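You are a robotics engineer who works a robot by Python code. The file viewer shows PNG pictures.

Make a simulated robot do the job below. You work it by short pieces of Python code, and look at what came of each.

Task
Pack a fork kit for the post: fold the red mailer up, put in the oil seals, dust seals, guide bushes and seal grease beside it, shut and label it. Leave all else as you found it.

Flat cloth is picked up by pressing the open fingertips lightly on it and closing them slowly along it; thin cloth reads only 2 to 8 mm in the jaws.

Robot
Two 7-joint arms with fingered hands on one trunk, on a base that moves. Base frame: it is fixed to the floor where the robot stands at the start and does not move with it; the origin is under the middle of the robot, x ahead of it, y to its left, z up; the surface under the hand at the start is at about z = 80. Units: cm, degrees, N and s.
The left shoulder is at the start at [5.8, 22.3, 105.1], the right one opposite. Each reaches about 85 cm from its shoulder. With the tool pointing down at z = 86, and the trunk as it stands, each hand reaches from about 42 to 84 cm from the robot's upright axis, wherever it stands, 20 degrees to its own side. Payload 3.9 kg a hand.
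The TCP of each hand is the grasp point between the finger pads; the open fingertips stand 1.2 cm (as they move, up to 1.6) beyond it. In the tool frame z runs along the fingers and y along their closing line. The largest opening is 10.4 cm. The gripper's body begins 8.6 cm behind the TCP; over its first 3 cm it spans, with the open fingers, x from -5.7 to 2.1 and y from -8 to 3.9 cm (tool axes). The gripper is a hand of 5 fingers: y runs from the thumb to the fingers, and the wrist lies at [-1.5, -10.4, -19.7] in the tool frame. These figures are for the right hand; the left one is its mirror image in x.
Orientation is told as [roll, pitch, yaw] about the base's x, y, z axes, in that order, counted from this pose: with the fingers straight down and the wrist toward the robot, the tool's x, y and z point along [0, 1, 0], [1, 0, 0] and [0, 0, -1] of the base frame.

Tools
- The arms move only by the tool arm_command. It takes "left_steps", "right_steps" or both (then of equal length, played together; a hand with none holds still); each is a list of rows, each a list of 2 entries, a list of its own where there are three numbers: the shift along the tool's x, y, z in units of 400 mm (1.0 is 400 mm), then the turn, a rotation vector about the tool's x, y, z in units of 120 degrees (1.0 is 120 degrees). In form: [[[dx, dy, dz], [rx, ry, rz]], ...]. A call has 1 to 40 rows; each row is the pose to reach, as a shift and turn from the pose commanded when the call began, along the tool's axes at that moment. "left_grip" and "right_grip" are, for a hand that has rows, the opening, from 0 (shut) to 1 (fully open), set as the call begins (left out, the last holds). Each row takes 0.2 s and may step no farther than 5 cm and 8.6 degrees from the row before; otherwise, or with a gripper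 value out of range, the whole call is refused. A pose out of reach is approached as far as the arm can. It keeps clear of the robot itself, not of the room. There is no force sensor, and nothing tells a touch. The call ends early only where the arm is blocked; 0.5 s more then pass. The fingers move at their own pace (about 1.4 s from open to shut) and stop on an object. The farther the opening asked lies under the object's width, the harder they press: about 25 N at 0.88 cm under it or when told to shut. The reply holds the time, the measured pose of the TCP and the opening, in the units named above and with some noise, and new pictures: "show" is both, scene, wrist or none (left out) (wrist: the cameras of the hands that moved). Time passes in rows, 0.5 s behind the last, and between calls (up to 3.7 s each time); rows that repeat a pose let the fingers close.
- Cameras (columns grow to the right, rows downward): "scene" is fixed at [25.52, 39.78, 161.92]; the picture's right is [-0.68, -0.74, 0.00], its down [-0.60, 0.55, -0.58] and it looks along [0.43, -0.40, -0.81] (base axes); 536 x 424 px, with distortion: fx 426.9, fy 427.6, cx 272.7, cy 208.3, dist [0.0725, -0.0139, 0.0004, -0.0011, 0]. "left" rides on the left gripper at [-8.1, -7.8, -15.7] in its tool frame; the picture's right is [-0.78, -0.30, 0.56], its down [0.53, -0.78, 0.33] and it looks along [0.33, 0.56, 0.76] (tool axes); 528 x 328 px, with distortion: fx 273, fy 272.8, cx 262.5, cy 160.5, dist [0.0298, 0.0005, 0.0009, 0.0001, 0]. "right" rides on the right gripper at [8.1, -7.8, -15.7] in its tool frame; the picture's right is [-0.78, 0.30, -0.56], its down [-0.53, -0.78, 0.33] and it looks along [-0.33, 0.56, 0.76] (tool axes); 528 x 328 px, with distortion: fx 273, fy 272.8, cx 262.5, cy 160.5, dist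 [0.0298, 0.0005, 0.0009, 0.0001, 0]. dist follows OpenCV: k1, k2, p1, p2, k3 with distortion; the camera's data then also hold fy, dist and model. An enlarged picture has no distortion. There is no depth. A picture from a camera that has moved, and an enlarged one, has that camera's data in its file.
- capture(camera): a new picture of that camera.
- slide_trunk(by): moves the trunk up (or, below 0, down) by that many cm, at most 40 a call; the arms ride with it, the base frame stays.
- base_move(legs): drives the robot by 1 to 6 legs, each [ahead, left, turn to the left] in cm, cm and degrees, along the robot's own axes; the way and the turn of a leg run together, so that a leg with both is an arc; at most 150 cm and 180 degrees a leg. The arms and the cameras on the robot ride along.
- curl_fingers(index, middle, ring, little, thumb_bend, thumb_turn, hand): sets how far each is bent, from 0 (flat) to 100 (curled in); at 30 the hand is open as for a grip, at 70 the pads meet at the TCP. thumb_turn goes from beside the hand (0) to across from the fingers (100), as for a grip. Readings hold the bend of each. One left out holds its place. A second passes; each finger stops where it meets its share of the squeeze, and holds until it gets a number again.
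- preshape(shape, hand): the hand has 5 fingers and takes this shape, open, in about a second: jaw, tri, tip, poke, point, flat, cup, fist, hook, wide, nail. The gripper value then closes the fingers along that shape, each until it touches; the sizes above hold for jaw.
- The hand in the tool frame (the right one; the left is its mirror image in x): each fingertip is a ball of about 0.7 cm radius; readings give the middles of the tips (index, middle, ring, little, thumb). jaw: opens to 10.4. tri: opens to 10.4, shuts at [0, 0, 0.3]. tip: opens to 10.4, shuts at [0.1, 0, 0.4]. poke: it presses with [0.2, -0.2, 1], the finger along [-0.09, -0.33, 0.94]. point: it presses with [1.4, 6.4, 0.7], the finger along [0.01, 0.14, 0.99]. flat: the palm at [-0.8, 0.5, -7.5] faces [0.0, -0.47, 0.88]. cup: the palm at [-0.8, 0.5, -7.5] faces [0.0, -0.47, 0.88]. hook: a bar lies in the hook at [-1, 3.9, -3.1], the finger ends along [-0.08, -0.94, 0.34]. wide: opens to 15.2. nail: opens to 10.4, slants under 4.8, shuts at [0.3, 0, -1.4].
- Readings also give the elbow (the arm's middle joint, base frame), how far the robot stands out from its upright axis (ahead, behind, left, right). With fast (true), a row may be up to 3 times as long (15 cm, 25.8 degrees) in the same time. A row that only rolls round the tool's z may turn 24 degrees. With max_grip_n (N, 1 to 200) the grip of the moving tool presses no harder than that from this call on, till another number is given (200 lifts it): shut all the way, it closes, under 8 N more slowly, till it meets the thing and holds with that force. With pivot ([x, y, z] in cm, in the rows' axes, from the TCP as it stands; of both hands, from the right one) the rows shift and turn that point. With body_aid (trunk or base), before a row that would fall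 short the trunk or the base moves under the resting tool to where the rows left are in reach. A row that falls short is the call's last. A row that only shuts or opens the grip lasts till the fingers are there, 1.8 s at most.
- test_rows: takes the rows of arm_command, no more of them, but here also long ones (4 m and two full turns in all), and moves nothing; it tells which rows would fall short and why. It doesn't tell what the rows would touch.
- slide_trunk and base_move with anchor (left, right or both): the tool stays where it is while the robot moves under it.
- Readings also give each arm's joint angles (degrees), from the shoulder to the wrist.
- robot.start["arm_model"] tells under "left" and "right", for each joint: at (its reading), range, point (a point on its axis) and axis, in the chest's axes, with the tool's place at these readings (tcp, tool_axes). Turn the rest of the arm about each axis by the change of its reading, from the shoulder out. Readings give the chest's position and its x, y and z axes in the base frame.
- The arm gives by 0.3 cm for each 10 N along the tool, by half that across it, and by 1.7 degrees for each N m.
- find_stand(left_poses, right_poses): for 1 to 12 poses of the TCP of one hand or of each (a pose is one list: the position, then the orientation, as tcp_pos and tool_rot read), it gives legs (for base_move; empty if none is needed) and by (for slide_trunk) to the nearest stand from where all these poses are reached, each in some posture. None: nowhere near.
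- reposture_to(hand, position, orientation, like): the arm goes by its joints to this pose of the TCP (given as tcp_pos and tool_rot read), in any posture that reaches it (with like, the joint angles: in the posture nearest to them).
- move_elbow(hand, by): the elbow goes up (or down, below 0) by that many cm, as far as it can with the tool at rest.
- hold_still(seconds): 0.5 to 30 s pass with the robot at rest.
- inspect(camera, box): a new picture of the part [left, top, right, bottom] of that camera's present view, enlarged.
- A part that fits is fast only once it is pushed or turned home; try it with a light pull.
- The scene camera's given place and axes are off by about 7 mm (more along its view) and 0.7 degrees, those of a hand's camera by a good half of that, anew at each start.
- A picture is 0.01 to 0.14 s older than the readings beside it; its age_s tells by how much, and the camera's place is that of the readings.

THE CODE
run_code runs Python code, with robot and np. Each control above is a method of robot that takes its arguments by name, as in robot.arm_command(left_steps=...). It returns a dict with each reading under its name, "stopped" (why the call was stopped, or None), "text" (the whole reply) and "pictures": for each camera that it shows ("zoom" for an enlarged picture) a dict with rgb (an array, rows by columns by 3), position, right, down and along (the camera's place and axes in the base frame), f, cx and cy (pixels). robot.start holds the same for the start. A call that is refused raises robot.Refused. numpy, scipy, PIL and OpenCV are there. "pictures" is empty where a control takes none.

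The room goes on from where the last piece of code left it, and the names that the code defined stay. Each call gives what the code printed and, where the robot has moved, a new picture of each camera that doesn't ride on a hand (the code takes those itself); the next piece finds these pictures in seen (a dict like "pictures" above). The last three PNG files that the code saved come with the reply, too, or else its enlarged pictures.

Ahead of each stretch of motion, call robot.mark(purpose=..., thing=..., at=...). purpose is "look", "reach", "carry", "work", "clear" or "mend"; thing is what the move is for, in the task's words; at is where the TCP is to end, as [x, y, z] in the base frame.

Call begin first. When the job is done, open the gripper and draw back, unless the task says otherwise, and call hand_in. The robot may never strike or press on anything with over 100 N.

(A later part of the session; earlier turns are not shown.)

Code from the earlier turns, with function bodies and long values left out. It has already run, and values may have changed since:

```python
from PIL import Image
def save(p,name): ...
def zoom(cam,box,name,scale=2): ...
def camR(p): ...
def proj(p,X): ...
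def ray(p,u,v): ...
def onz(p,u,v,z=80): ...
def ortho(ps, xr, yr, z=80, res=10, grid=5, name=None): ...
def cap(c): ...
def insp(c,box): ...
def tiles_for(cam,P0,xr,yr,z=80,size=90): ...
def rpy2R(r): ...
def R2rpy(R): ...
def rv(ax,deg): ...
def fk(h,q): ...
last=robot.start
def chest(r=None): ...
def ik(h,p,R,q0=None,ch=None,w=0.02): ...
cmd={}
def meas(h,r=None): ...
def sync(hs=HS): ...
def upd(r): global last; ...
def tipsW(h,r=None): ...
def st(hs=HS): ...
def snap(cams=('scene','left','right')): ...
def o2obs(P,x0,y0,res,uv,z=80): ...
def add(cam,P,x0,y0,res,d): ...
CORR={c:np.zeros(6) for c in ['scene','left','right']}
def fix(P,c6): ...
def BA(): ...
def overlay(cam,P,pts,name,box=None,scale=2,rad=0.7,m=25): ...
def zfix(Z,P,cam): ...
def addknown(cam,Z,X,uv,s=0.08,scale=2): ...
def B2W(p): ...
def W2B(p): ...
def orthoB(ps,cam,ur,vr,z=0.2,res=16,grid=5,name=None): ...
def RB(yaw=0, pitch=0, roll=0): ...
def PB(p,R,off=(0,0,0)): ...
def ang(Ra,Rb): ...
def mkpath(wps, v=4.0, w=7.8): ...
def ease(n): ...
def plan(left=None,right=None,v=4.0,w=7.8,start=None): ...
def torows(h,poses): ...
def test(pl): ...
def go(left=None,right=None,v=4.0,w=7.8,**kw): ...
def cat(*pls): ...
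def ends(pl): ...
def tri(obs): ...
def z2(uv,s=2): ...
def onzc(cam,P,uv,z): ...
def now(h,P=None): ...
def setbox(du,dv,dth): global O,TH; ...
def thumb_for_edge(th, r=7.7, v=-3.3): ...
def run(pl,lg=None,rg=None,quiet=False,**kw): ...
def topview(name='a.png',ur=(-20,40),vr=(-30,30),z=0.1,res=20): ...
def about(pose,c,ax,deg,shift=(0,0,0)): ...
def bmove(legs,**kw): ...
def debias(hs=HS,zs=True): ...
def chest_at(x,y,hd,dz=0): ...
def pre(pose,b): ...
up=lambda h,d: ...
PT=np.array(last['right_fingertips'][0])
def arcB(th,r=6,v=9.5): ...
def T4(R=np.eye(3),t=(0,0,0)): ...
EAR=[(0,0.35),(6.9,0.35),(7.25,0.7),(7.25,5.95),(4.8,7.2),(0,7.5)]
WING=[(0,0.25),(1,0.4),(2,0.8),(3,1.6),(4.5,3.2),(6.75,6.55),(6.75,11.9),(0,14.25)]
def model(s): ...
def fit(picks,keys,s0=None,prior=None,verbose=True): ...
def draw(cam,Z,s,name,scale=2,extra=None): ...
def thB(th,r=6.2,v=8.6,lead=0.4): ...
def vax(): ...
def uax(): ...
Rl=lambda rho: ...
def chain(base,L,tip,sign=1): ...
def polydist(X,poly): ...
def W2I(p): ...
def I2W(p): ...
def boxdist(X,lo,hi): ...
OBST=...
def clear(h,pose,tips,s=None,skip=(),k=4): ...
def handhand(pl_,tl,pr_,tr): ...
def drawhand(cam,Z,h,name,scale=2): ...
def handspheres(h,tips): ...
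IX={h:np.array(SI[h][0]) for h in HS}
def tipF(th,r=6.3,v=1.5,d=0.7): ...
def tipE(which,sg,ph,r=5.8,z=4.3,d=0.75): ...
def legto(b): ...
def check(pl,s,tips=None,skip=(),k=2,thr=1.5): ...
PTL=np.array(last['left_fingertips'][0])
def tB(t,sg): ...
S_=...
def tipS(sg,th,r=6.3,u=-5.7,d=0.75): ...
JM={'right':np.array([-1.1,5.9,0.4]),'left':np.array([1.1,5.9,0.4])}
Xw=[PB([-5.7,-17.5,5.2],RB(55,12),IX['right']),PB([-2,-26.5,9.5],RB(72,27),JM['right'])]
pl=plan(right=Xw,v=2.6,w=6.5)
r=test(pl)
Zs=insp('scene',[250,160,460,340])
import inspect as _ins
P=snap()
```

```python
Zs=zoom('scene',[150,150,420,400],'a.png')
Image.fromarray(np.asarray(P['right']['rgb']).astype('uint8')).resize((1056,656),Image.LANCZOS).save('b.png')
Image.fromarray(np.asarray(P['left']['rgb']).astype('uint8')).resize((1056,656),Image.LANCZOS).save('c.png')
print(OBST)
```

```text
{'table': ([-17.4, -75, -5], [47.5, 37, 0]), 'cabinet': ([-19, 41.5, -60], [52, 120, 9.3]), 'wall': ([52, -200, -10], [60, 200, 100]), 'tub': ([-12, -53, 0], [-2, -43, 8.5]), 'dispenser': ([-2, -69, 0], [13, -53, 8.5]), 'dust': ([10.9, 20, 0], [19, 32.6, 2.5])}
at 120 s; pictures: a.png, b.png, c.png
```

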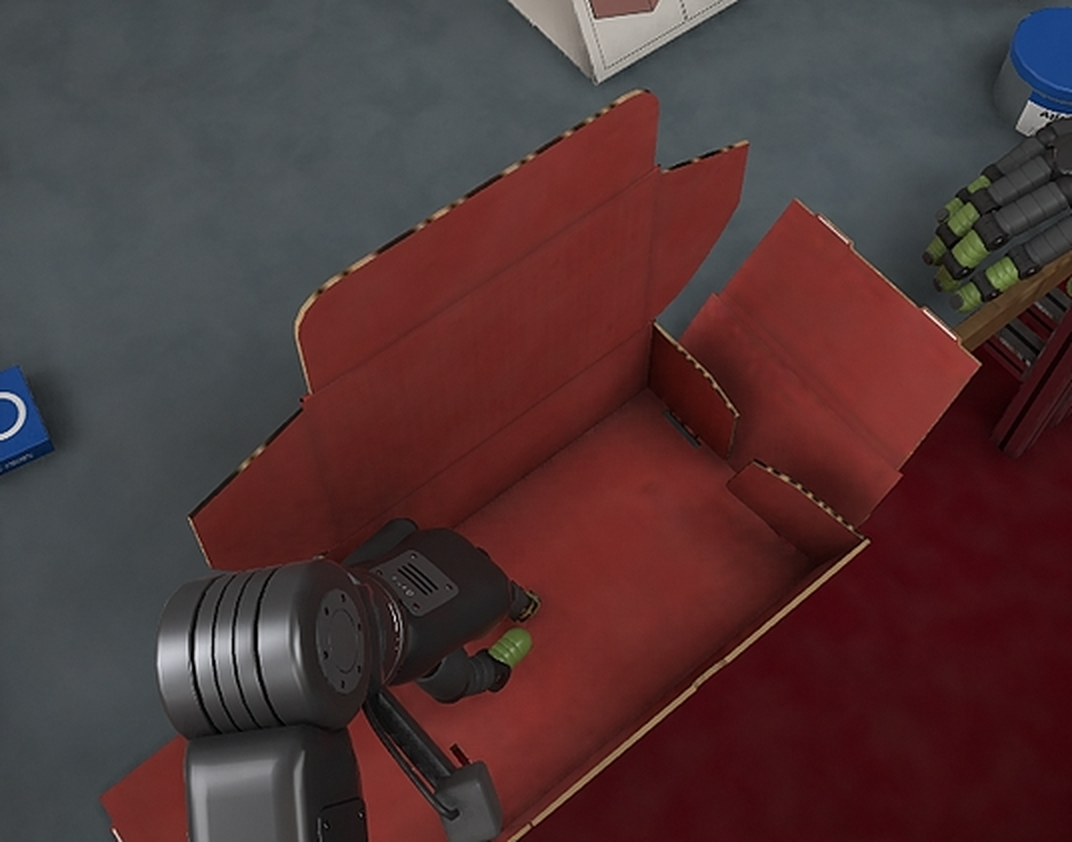

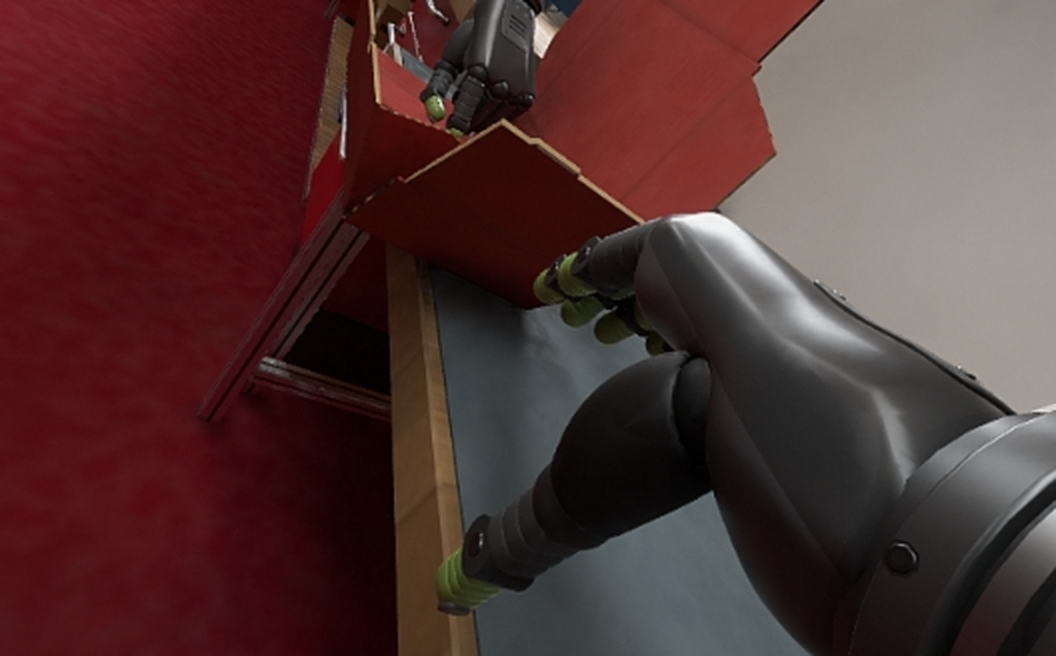

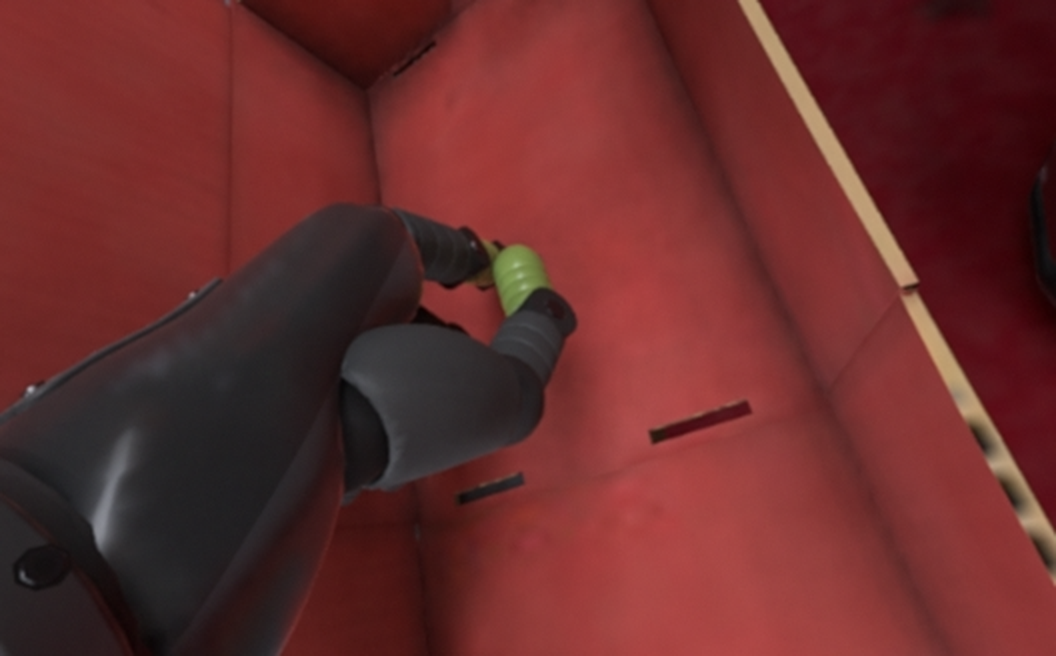

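```python
S_['sr']=55; S_['ir']=0
draw('scene',Zs,S_,'a.png')
Zr=zoom('right',[150,20,400,180],'b0.png')
draw('right',Zr,S_,'b.png')
print(last['right_fingertips']); print(Zs['rgb'].shape,Zr['rgb'].shape)
```

```text
[[0.57, 5.92, 0.25], [-1.1, 5.55, 0.41], [-2.72, 5.4, 0.21], [-4.13, 4.75, -1.39], [0.04, -5.59, 0.25]]
(421, 536, 3) (328, 528, 3)
at 120 s; pictures: a.png, b0.png, b.png
```

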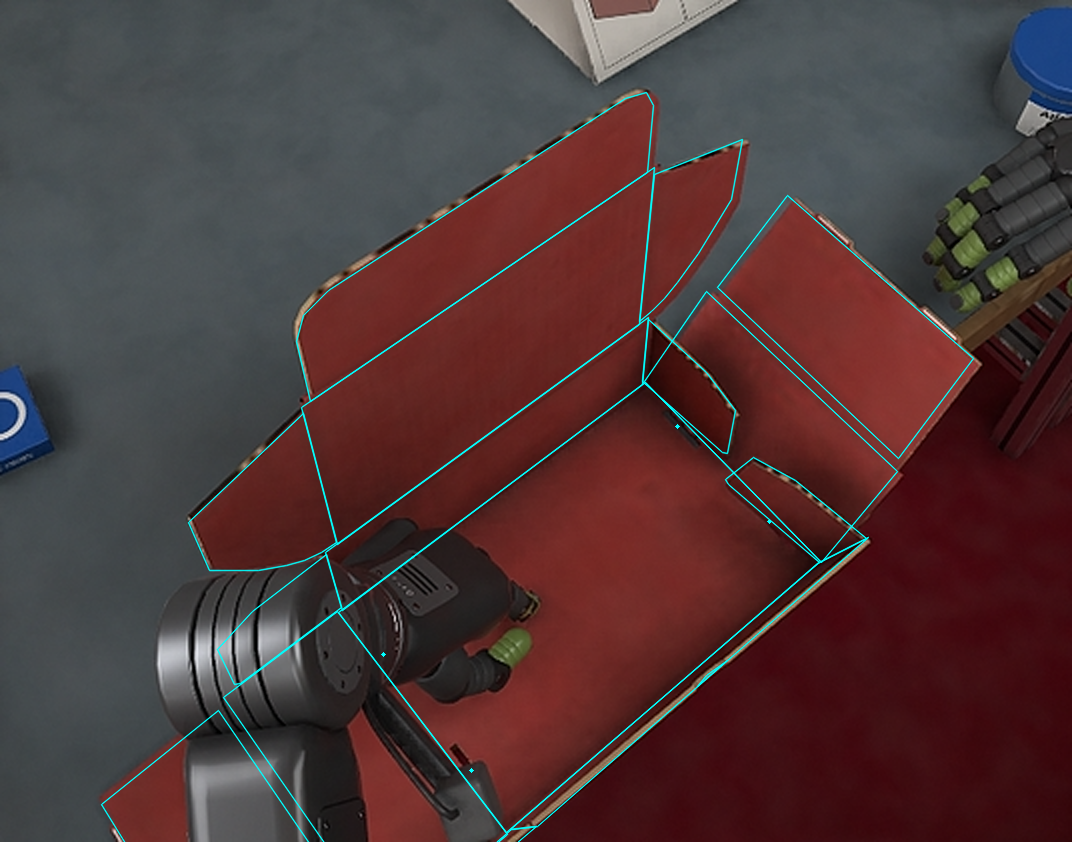

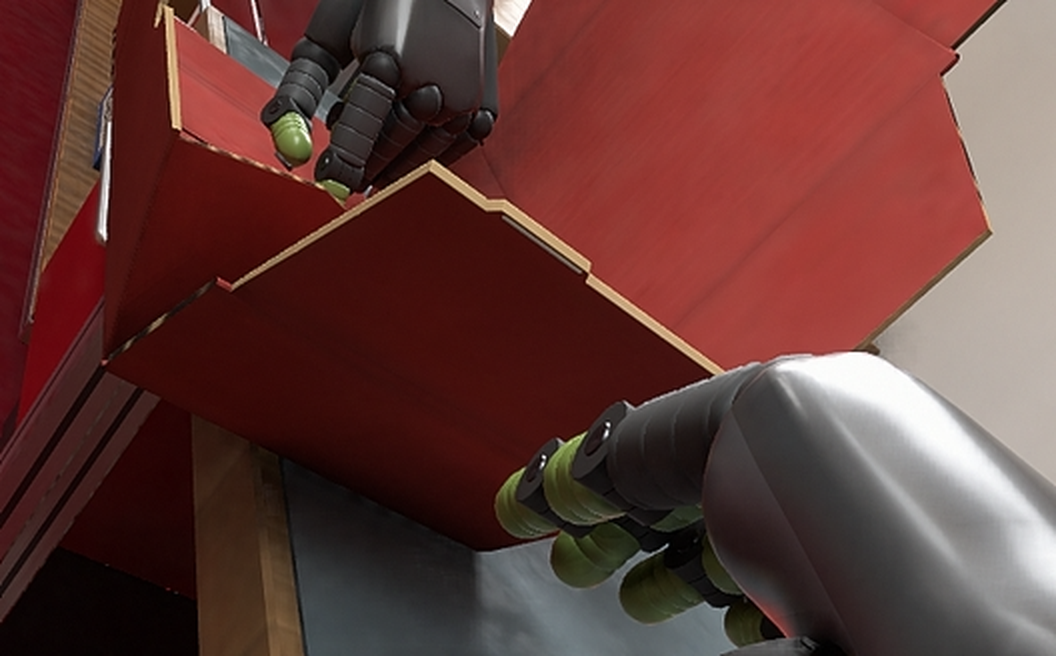

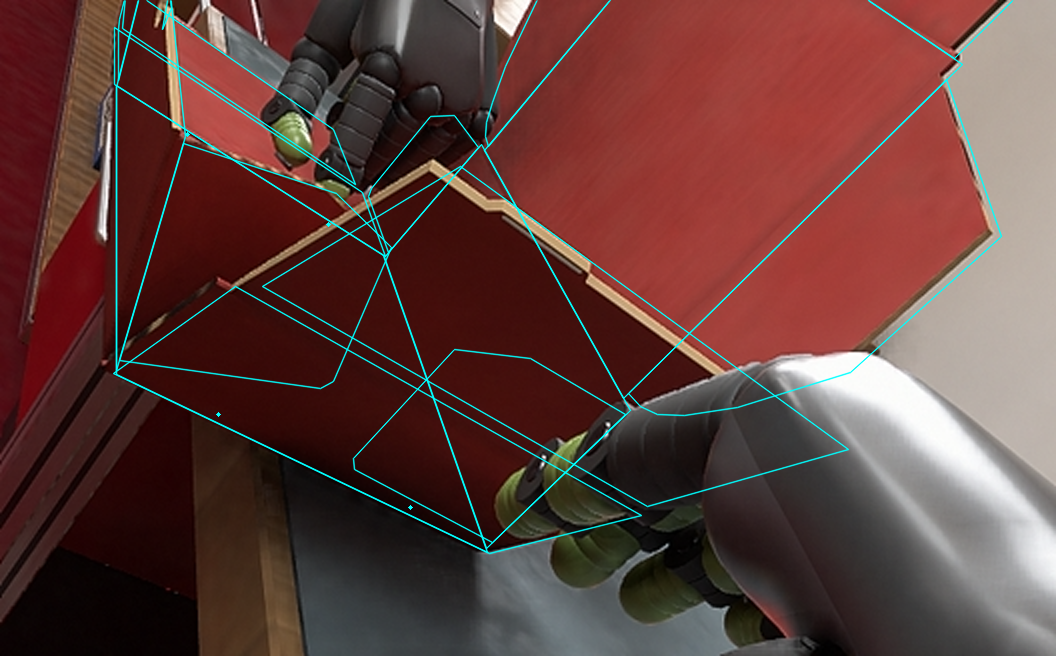

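```python
print(WING); print(EAR)
M=model(S_)
for k in ['ir','sr','wr','wl','F','il']:
    print(k,((proj(fix(Zs,CORR['scene']),M[k])+.5)*2).round(0).tolist())
for k in ['ir','sr','wr','F']:
    print('R',k,((proj(fix(Zr,CORR['right']),M[k])+.5)*2).round(0).tolist())
```

```text
[(0, 0.25), (1, 0.4), (2, 0.8), (3, 1.6), (4.5, 3.2), (6.75, 6.55), (6.75, 11.9), (0, 14.25)]
[(0, 0.35), (6.9, 0.35), (7.25, 0.7), (7.25, 5.95), (4.8, 7.2), (0, 7.5)]
ir [[898.0, 458.0], [973.0, 358.0], [787.0, 195.0], [717.0, 287.0]]
sr [[821.0, 562.0], [897.0, 471.0], [706.0, 291.0], [644.0, 381.0]]
wr [[639.0, 321.0], [651.0, 311.0], [664.0, 298.0], [677.0, 282.0], [698.0, 253.0], [731.0, 199.0], [742.0, 139.0], [654.0, 174.0]]
wl [[336.0, 542.0], [321.0, 552.0], [304.0, 560.0], [286.0, 565.0], [258.0, 570.0], [209.0, 570.0], [188.0, 522.0], [303.0, 413.0]]
F [[817.0, 563.0], [510.0, 829.0], [537.0, 826.0], [868.0, 537.0]]
il [[374.0, 938.0], [246.0, 1039.0], [101.0, 804.0], [218.0, 710.0]]
R ir [[262.0, 286.0], [460.0, 166.0], [848.0, 449.0], [647.0, 506.0]]
R sr [[113.0, 373.0], [235.0, 286.0], [641.0, 515.0], [489.0, 553.0]]
R wr [[628.0, 393.0], [640.0, 406.0], [657.0, 414.0], [684.0, 415.0], [737.0, 407.0], [850.0, 372.0], [1001.0, 236.0], [946.0, 79.0]]
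R F [[116.0, 370.0], [116.0, 87.0], [161.0, -91.0], [185.0, 136.0]]
at 120 s; pictures: none, as the robot has not moved
```

```python
picks=[('scene',Zs,{('ir',1):(980,365),('ir',2):(797,199),('sr',1):(901,474),('sr',2):(714,293),('wr',6):(749,143),('wl',6):(189,518),('F',3):(868,541),('il',2):(101,797)}),
('right',Zr,{('ir',1):(432,163),('sr',1):(219,281),('sr',0):(104,362),('sr',3):(478,551),('wr',6):(991,234),('F',3):(177,131)})]
s=fit(picks,['du','dv','yaw','sr','ir','F','B'],S_)
draw('scene',Zs,s,'a.png'); draw('right',Zr,s,'b.png')
```

```text
{'du': -0.13, 'dv': 0.01, 'yaw': -0.96, 'sr': 53.59, 'ir': 0.41, 'F': 76.63, 'B': 86.81} rms 0.071 max 0.2
at 120 s; pictures: a.png, b.png
```

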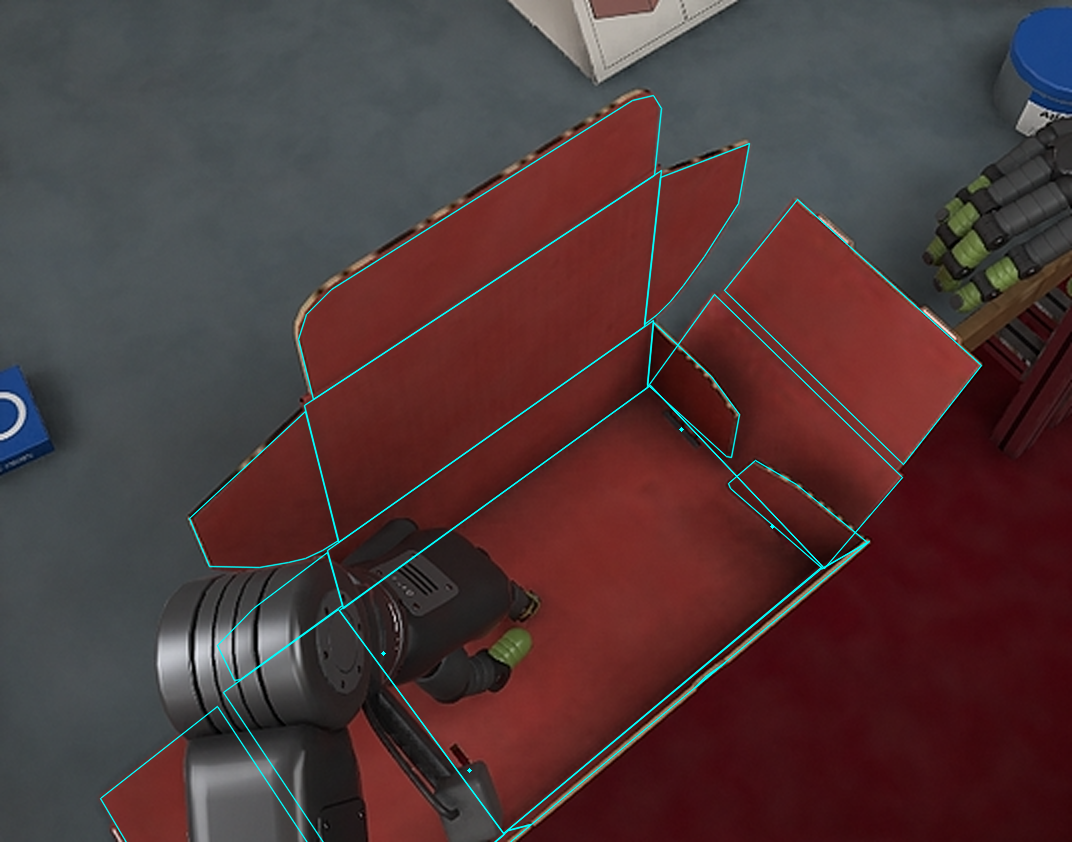

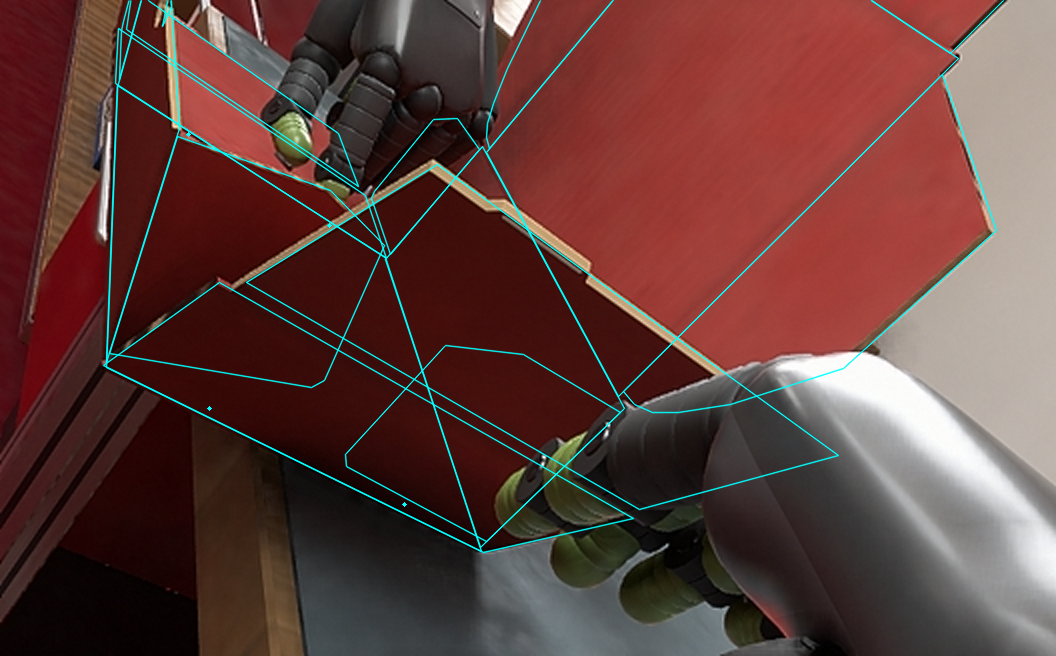

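```python
setbox(s['du'],s['dv'],s['yaw'])
for k in ['sr','ir','F','B']: S_[k]=s[k]
g=0.53
JG=np.array([-1.1,0.7+5.2*g,0.45])
tipsG=[[0.6,0.7+5.2*g,0.4],[-1.1,0.7+5.2*g,0.45],[-2.75,0.8+5.2*g,0.1],[-4.25,1+4.7*g,-1.5],[0,-0.8-5.2*g,0.3]]
def rollp(w,z,p,yaw=88,u=-0.4,sg=-1,off=None):
    off=JG*np.array([-sg,1,1]) if off is None else off
    return PB([u,sg*w,z],RB(-sg*yaw,p),off)
wp=[rollp(22.2,10.0,31,82),rollp(20.6,10.9,31,85),rollp(16.3,13.2,30),rollp(11.35,13.9,30),rollp(8.65,12.9,30),rollp(6.97,11.1,28),rollp(6.24,9.3,22),rollp(6.3,6.8,10)]
pl=plan(right=wp,v=2.2,w=5)
print(len(pl['right'])); print(test(pl))
q=last['right_joints'] if 'right_joints' in last else None
print([k for k in last.keys()])
for p,R in pl['right']:
    t=np.array(tipsG)@R.T+p
    print(W2B(t[1]).round(1),W2B(t[4]).round(1))
```

```text
box [44.49 14.6  80.  ] -4.398729296525679
15
every row is in reach
right fingertips at the last pose, as now bent (base frame): [[42.2, 10.9, 87.4], [43.9, 10.6, 87.3], [45.5, 10.4, 87.6], [46.9, 9.5, 89.3], [41.5, -0.7, 85.4]]
{'stopped': None, 'text': 'every row is in reach\nright fingertips at the last pose, as now bent (base frame): [[42.2, 10.9, 87.4], [43.9, 10.6, 87.3], [45.5, 10.4, 87.6], [46.9, 9.5, 89.3], [41.5, -0.7, 85.4]]', 'every row is in reach': '', 'right fingertips at the last pose, as now bent (base frame)': [[42.2, 10.9, 87.4], [43.9, 10.6, 87.3], [45.5, 10.4, 87.6], [46.9, 9.5, 89.3], [41.5, -0.7, 85.4]], 'pictures': {}}
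['stopped', 'text', 'clock', 'left_tcp_pos', 'left_tool_rot', 'left_opening', 'left_shape', 'left_bend', 'left_fingertips', 'left_joint angles', 'left_elbow', 'right_tcp_pos', 'right_tool_rot', 'right_opening', 'right_shape', 'right_bend', 'right_fingertips', 'right_joint angles', 'right_elbow', 'trunk travel left (down, up)', 'robot x, y, heading', 'stands out', 'chest position', 'chest axes', 'pictures', 'arm_model', "left joints allow a turn about the tool's z of", "right joints allow a turn about the tool's z of"]
[ -1.6 -27.5   8.4] [ -4.4 -33.3   5.3]
[ -1.  -25.6   8.8] [ -3.5 -31.4   5.6]
[ -0.5 -23.4   9.5] [ -2.7 -29.2   6.1]
[ -0.4 -21.2  10.5] [ -2.1 -27.2   7. ]
[ -0.4 -19.2  11.8] [ -1.9 -25.2   8.3]
[ -0.4 -17.1  13. ] [ -1.8 -23.2   9.6]
[ -0.4 -14.8  13.5] [ -1.7 -20.9  10.1]
[ -0.4 -12.4  13.9] [ -1.7 -18.5  10.5]
[ -0.4 -10.1  13.6] [ -1.7 -16.2  10.3]
[-0.4 -8.  12.4] [ -1.7 -14.2   9.1]
[-0.4 -6.7 10.6] [ -1.7 -13.    7.6]
[-0.4 -6.2  9. ] [ -1.7 -12.8   6.7]
[-0.4 -6.2  7.8] [ -1.7 -12.9   6.1]
[-0.4 -6.2  7.1] [ -1.7 -13.1   5.8]
[-0.4 -6.3  6.8] [ -1.7 -13.2   5.7]
at 120 s; pictures: scene
```

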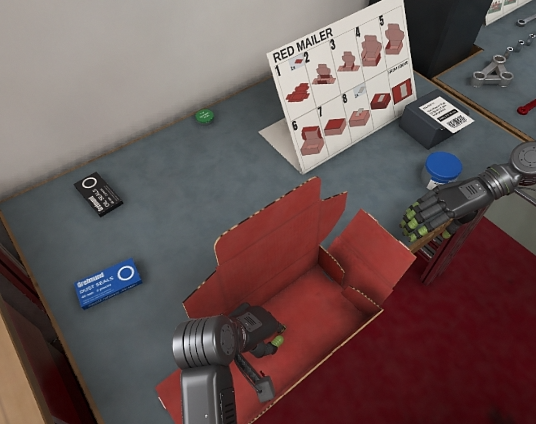

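```python
robot.mark(purpose='work',thing='red mailer: right side wall, roll the inner panel over the ears',at=rollp(6.24,9.3,22)[0].round(1).tolist())
pl=plan(right=wp[:7],v=1.7,w=4)
print(len(pl['right']))
r=run(pl,rg=g,max_grip_n=20)
print(last['right_fingertips']); print([W2B(t).round(2).tolist() for t in tipsW('right')])
st()
P=snap()
Zs=zoom('scene',[230,170,420,330],'a.png')
Image.fromarray(np.asarray(P['right']['rgb']).astype('uint8')).resize((1056,656),Image.LANCZOS).save('b.png')
Image.fromarray(np.asarray(P['left']['rgb']).astype('uint8')).resize((1056,656),Image.LANCZOS).save('c.png')
```

```text
16
right [42.05  5.11 88.64] [  0.1 -22.4  83.7] err [-0.09 -0.07  0.22] open 5.56 q [ 89.  41. -78.  76. 132. -60. -65.]
[[0.61, 3.45, 0.38], [-1.1, 3.32, 0.22], [-2.76, 3.49, -0.05], [-4.16, 3.7, -1.38], [0.01, -3.59, 0.3]]
[[-2.2, -6.3, 9.6], [-0.5, -6.53, 9.7], [1.16, -6.53, 10.01], [2.55, -6.89, 11.32], [-1.82, -12.85, 6.99]]
left [45.67 24.39 81.26] [  0.8   5.3 -84. ] err [-0.36 -0.52  1.06] open 3.32 q [ 75.  21. -49.  68.  79. -86. -47.]
right [42.05  5.11 88.64] [  0.1 -22.4  83.7] err [-0.09 -0.07  0.22] open 5.56 q [ 89.  41. -78.  76. 132. -60. -65.]
at 124 s; pictures: scene, a.png, b.png, c.png
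```

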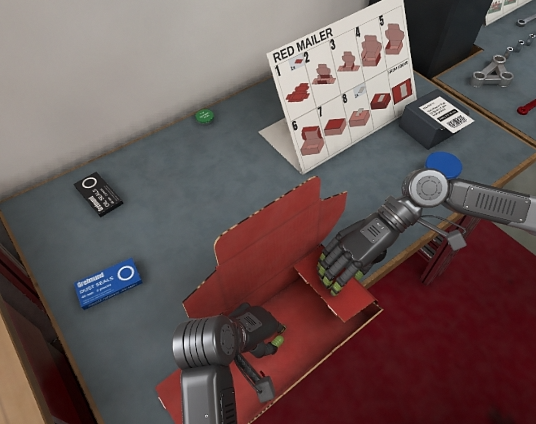

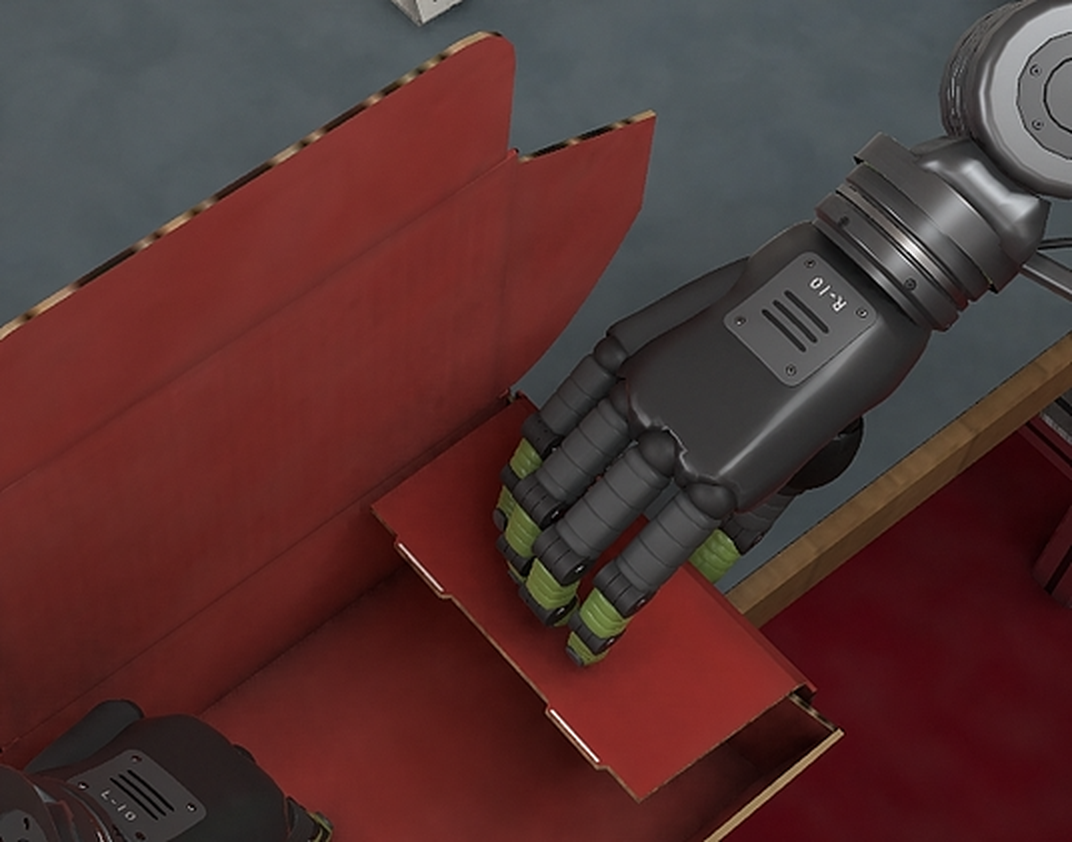

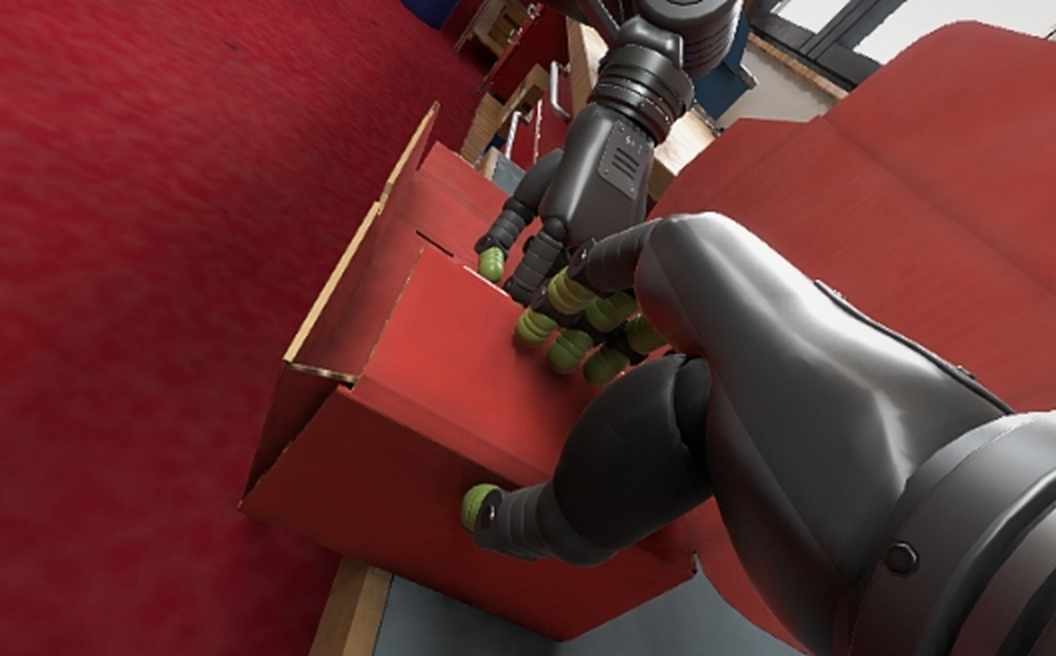

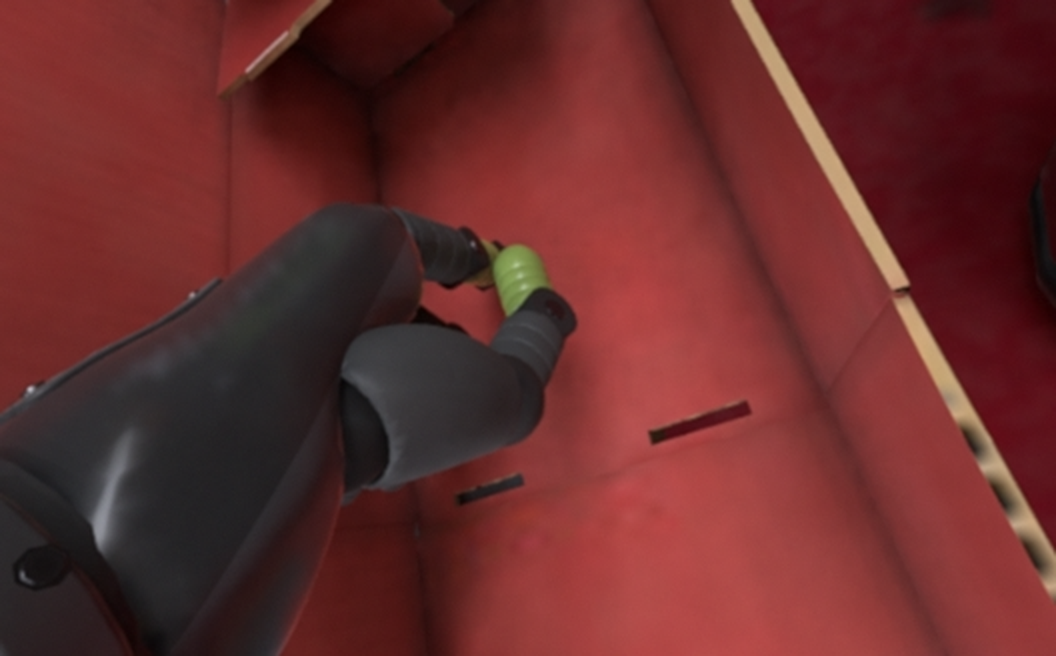

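```python
Zr=zoom('right',[100,100,380,330],'b.png')
Zl=zoom('left',[80,0,260,110],'c.png')
s=dict(S_); s.update(sr=90,ir=85)
draw('scene',Zs,s,'a.png'); draw('right',Zr,s,'b2.png')
```

```text
Traceback (most recent call last):
  File "code99", line 1, in <module>
    Zr=zoom('right',[100,100,380,330],'b.png')
  File "code2", line 3, in zoom
    r=robot.inspect(camera=cam,box=box); p=r['pictures']['zoom']
Refused: 330 is not a number from 0 to 328
at 124 s; pictures: none, as the robot has not moved
```

```python
Zr=zoom('right',[100,100,380,328],'b.png')
Zl=zoom('left',[80,0,260,110],'c.png')
s=dict(S_); s.update(sr=90,ir=85)
draw('scene',Zs,s,'a.png'); draw('right',Zr,s,'b.png')
```

```text
at 124 s; pictures: c.png, a.png, b.png
```

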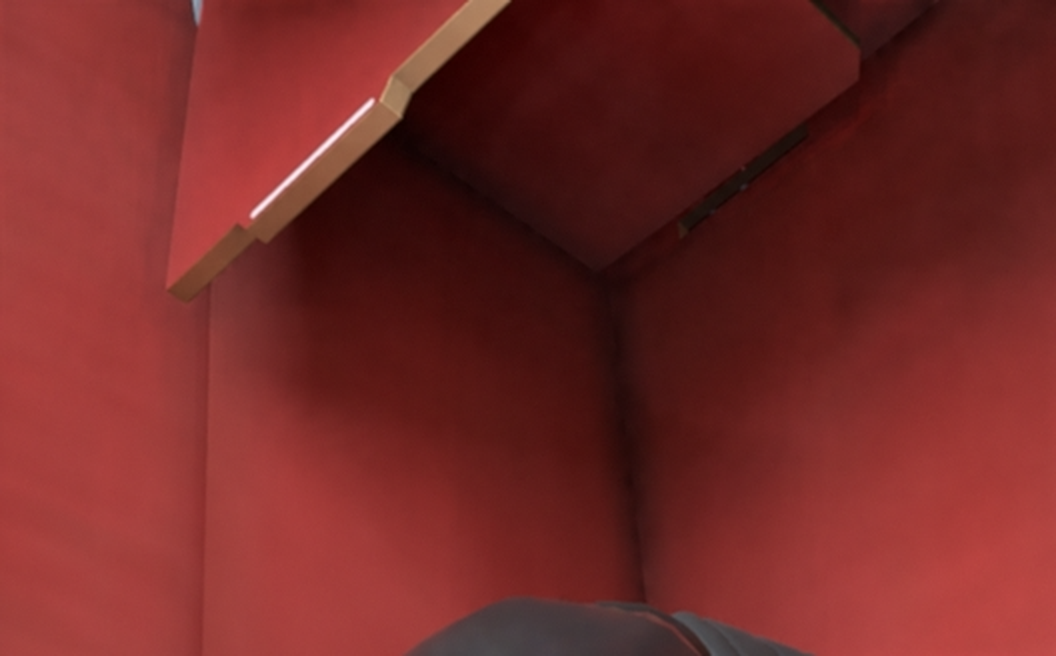

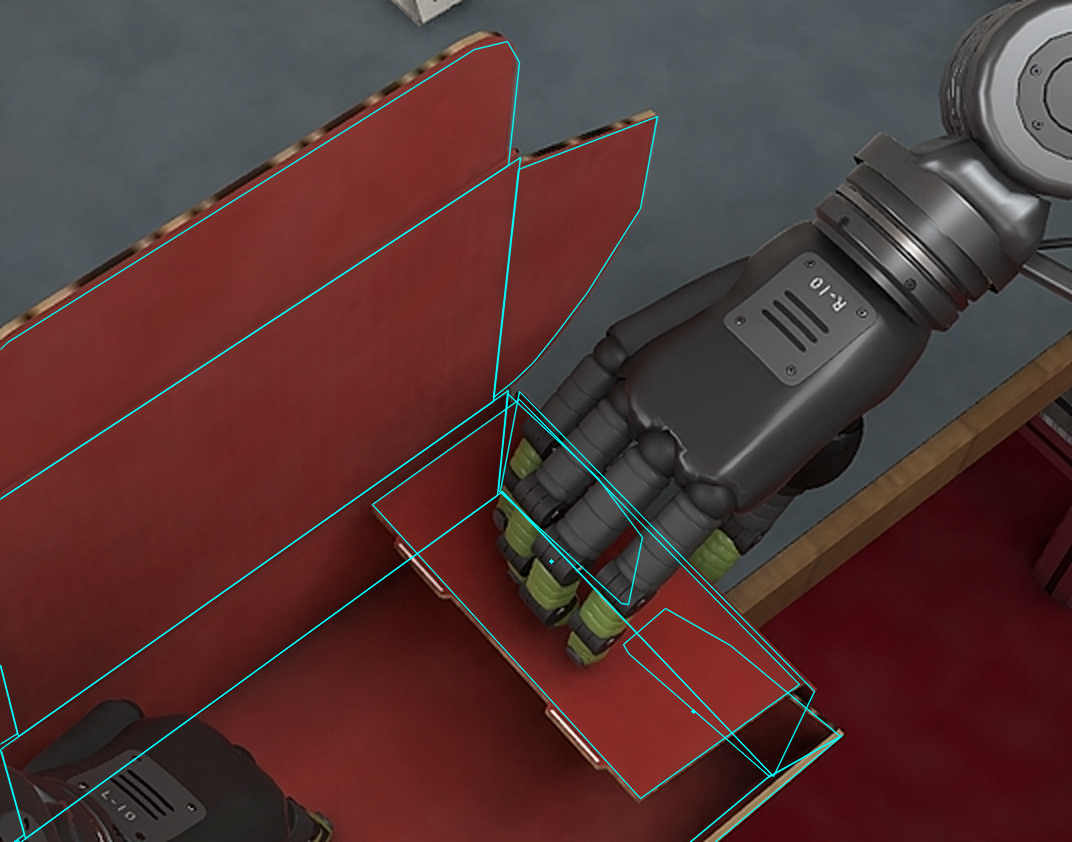

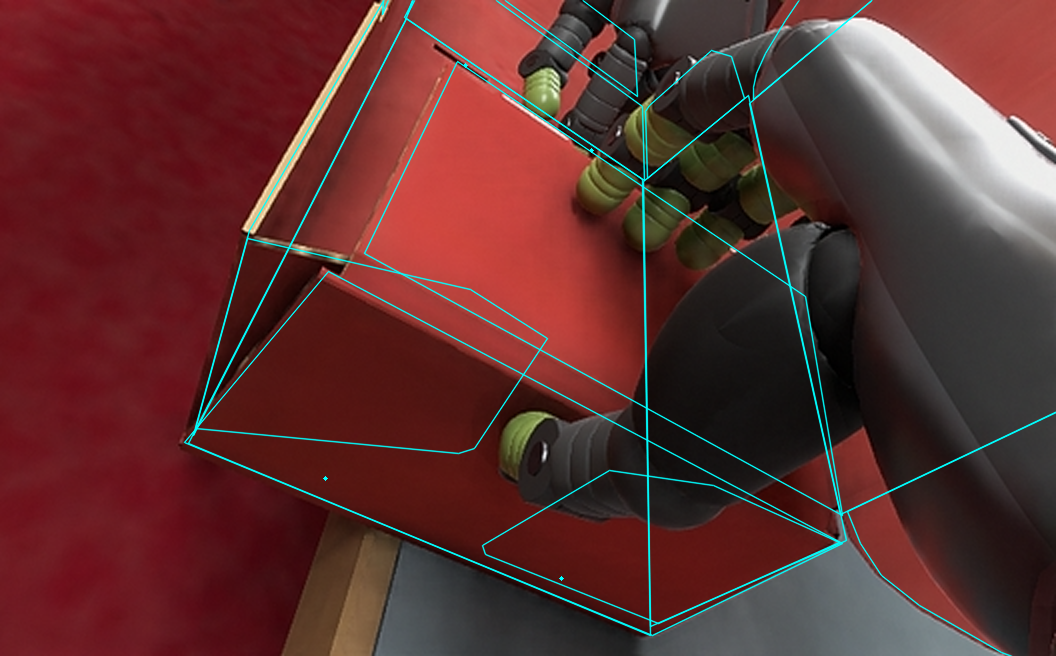

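```python
def JGg(g,sg=-1): return np.array([-1.1*-sg,0.7+5.2*g,0.4])
def rollg(w,z,p,g,yaw=88,u=-0.4,sg=-1): return PB([u,sg*w,z],RB(-sg*yaw,p),JGg(g,sg))
A=[rollg(6.1,8.0,17,0.53),rollg(6.15,6.5,9,0.53)]
B1=rollg(8.15,4.4,3,0.31)
for p,gg in((A[-1],.53),(B1,.31)):
    print(W2B(p[0]).round(2), W2B(p[0]+p[1]@np.array([0,-0.8-5.2*gg,0.3])).round(2))
robot.mark(purpose='work',thing='red mailer: roll the right inner wall down',at=B1[0].round(1).tolist())
r=run(plan(right=A,v=1.2,w=4))
print([W2B(t).round(2).tolist() for t in tipsW('right')])
a=cmd['right']; f,_=mkpath([a,B1])
r=run({'right':[f(0.45),f(0.8),f(1.0)]},rg=0.31,max_grip_n=20)
print(last['right_fingertips']); print([W2B(t).round(2).tolist() for t in tipsW('right')])
st()
P=snap()
Zs=zoom('scene',[270,200,410,320],'a.png')
Zr=zoom('right',[100,60,420,300],'b.png')
Zl=zoom('left',[100,0,280,110],'c.png')
```

```text
[-1.62 -9.59  6.35] [ -1.74 -13.05   5.5 ]
[ -1.58 -10.44   4.68] [ -1.66 -12.83   4.25]
right [42.17  5.35 87.93] [ -0.9 -10.7  83.5] err [0.03 0.18 1.58] open 5.56 q [ 97.  38. -85.  77. 124. -61. -56.]
[[-2.08, -5.92, 8.19], [-0.37, -6.06, 8.25], [1.28, -6.09, 8.67], [2.66, -6.19, 10.04], [-1.73, -12.87, 6.97]]
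right [42.18  5.04 87.82] [-1.  -7.5 83.6] err [0.07 0.73 3.14] open 4.84 q [ 98.  37. -87.  76. 122. -62. -54.]
[[0.61, 3.5, 0.28], [-1.17, 3.61, 0.26], [-2.73, 2.92, 0.03], [-4.38, 2.89, -1.32], [0.09, -2.74, 0.29]]
[[-2.05, -6.18, 7.99], [-0.27, -6.14, 8.05], [1.26, -6.91, 8.22], [2.88, -7.18, 9.58], [-1.75, -12.38, 7.17]]
left [45.38 24.53 81.28] [  0.8   5.9 -83.7] err [-0.65 -0.38  1.08] open 3.39 q [ 75.  21. -49.  68.  78. -86. -46.]
right [42.18  5.04 87.82] [-1.  -7.5 83.6] err [0.07 0.73 3.14] open 4.84 q [ 98.  37. -87.  76. 122. -62. -54.]
at 126 s; pictures: scene, a.png, b.png, c.png
```

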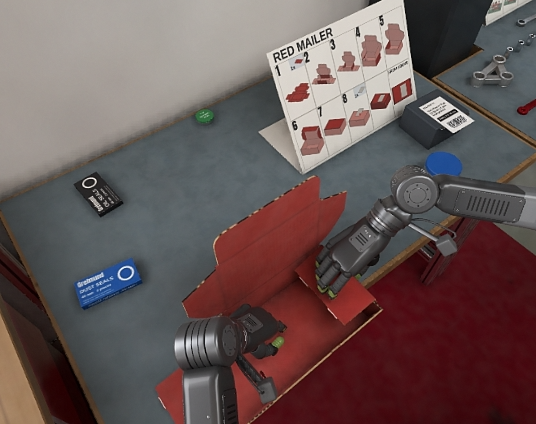

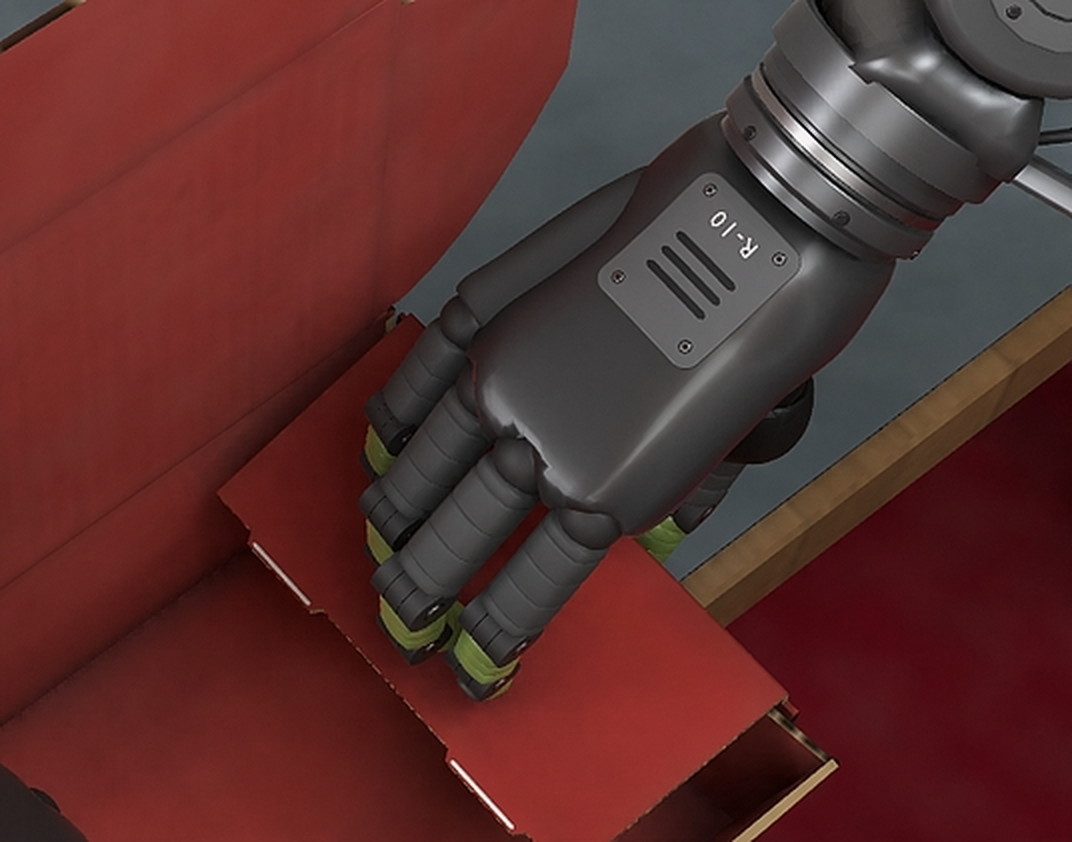

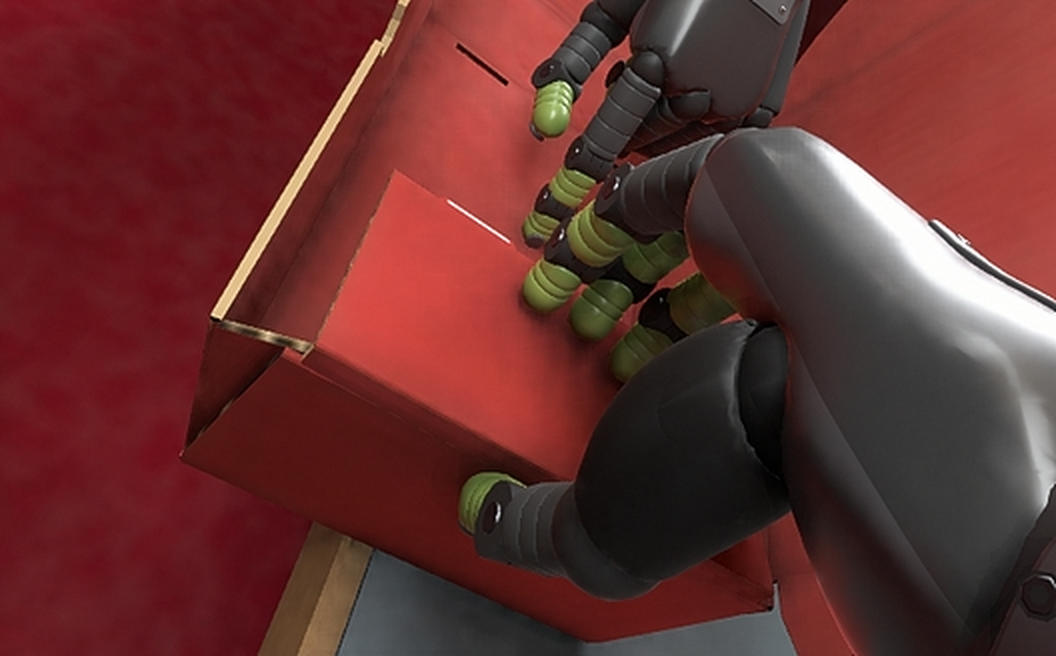

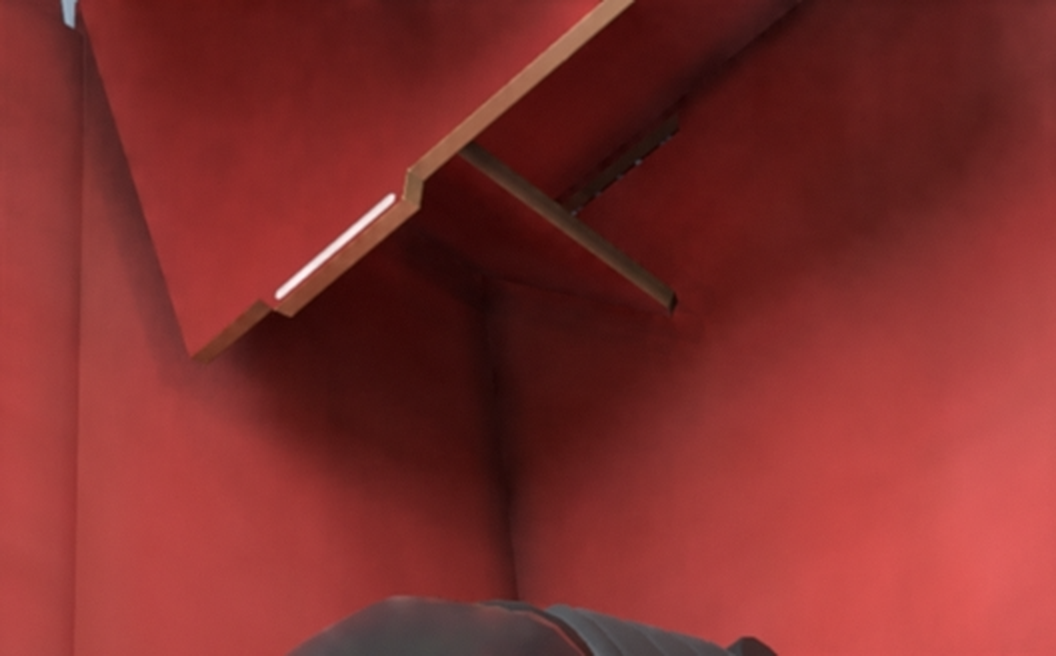

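```python
Zs_j,Zr_j,Zl_j=Zs,Zr,Zl
robot.mark(purpose='mend',thing='red mailer: ease off the jammed right inner wall',at=rollp(6.97,11.1,28)[0].round(1).tolist())
a=cmd['right']; b=rollp(6.2,8.6,14); c=rollp(6.3,9.8,23); d=rollp(7.2,11.4,28)
f,_=mkpath([a,b]); 
r=run({'right':[f(0.6),b,mkpath([b,c])[0](0.6),c,mkpath([c,d])[0](0.7),d]},rg=0.53)
print([W2B(t).round(2).tolist() for t in tipsW('right')])
st()
P=snap()
Zs=zoom('scene',[270,200,410,320],'a.png')
Zr=zoom('right',[100,88,420,328],'b.png')
Zl=zoom('left',[100,0,280,110],'c.png')
```

```text
right [42.14  4.48 90.12] [  0.1 -27.8  83.3] err [ 0.06  0.15 -0.05] open 5.51 q [ 88.  43. -76.  77. 138. -60. -68.]
[[-2.07, -7.11, 11.38], [-0.35, -7.17, 11.34], [1.36, -7.31, 11.77], [2.84, -7.78, 12.84], [-1.75, -13.28, 8.16]]
left [45.72 24.49 81.21] [  0.5   5.3 -84. ] err [-0.31 -0.42  1.01] open 3.32 q [ 75.  22. -49.  68.  79. -86. -47.]
right [42.14  4.48 90.12] [  0.1 -27.8  83.3] err [ 0.06  0.15 -0.05] open 5.51 q [ 88.  43. -76.  77. 138. -60. -68.]
at 128 s; pictures: scene, a.png, b.png, c.png
```

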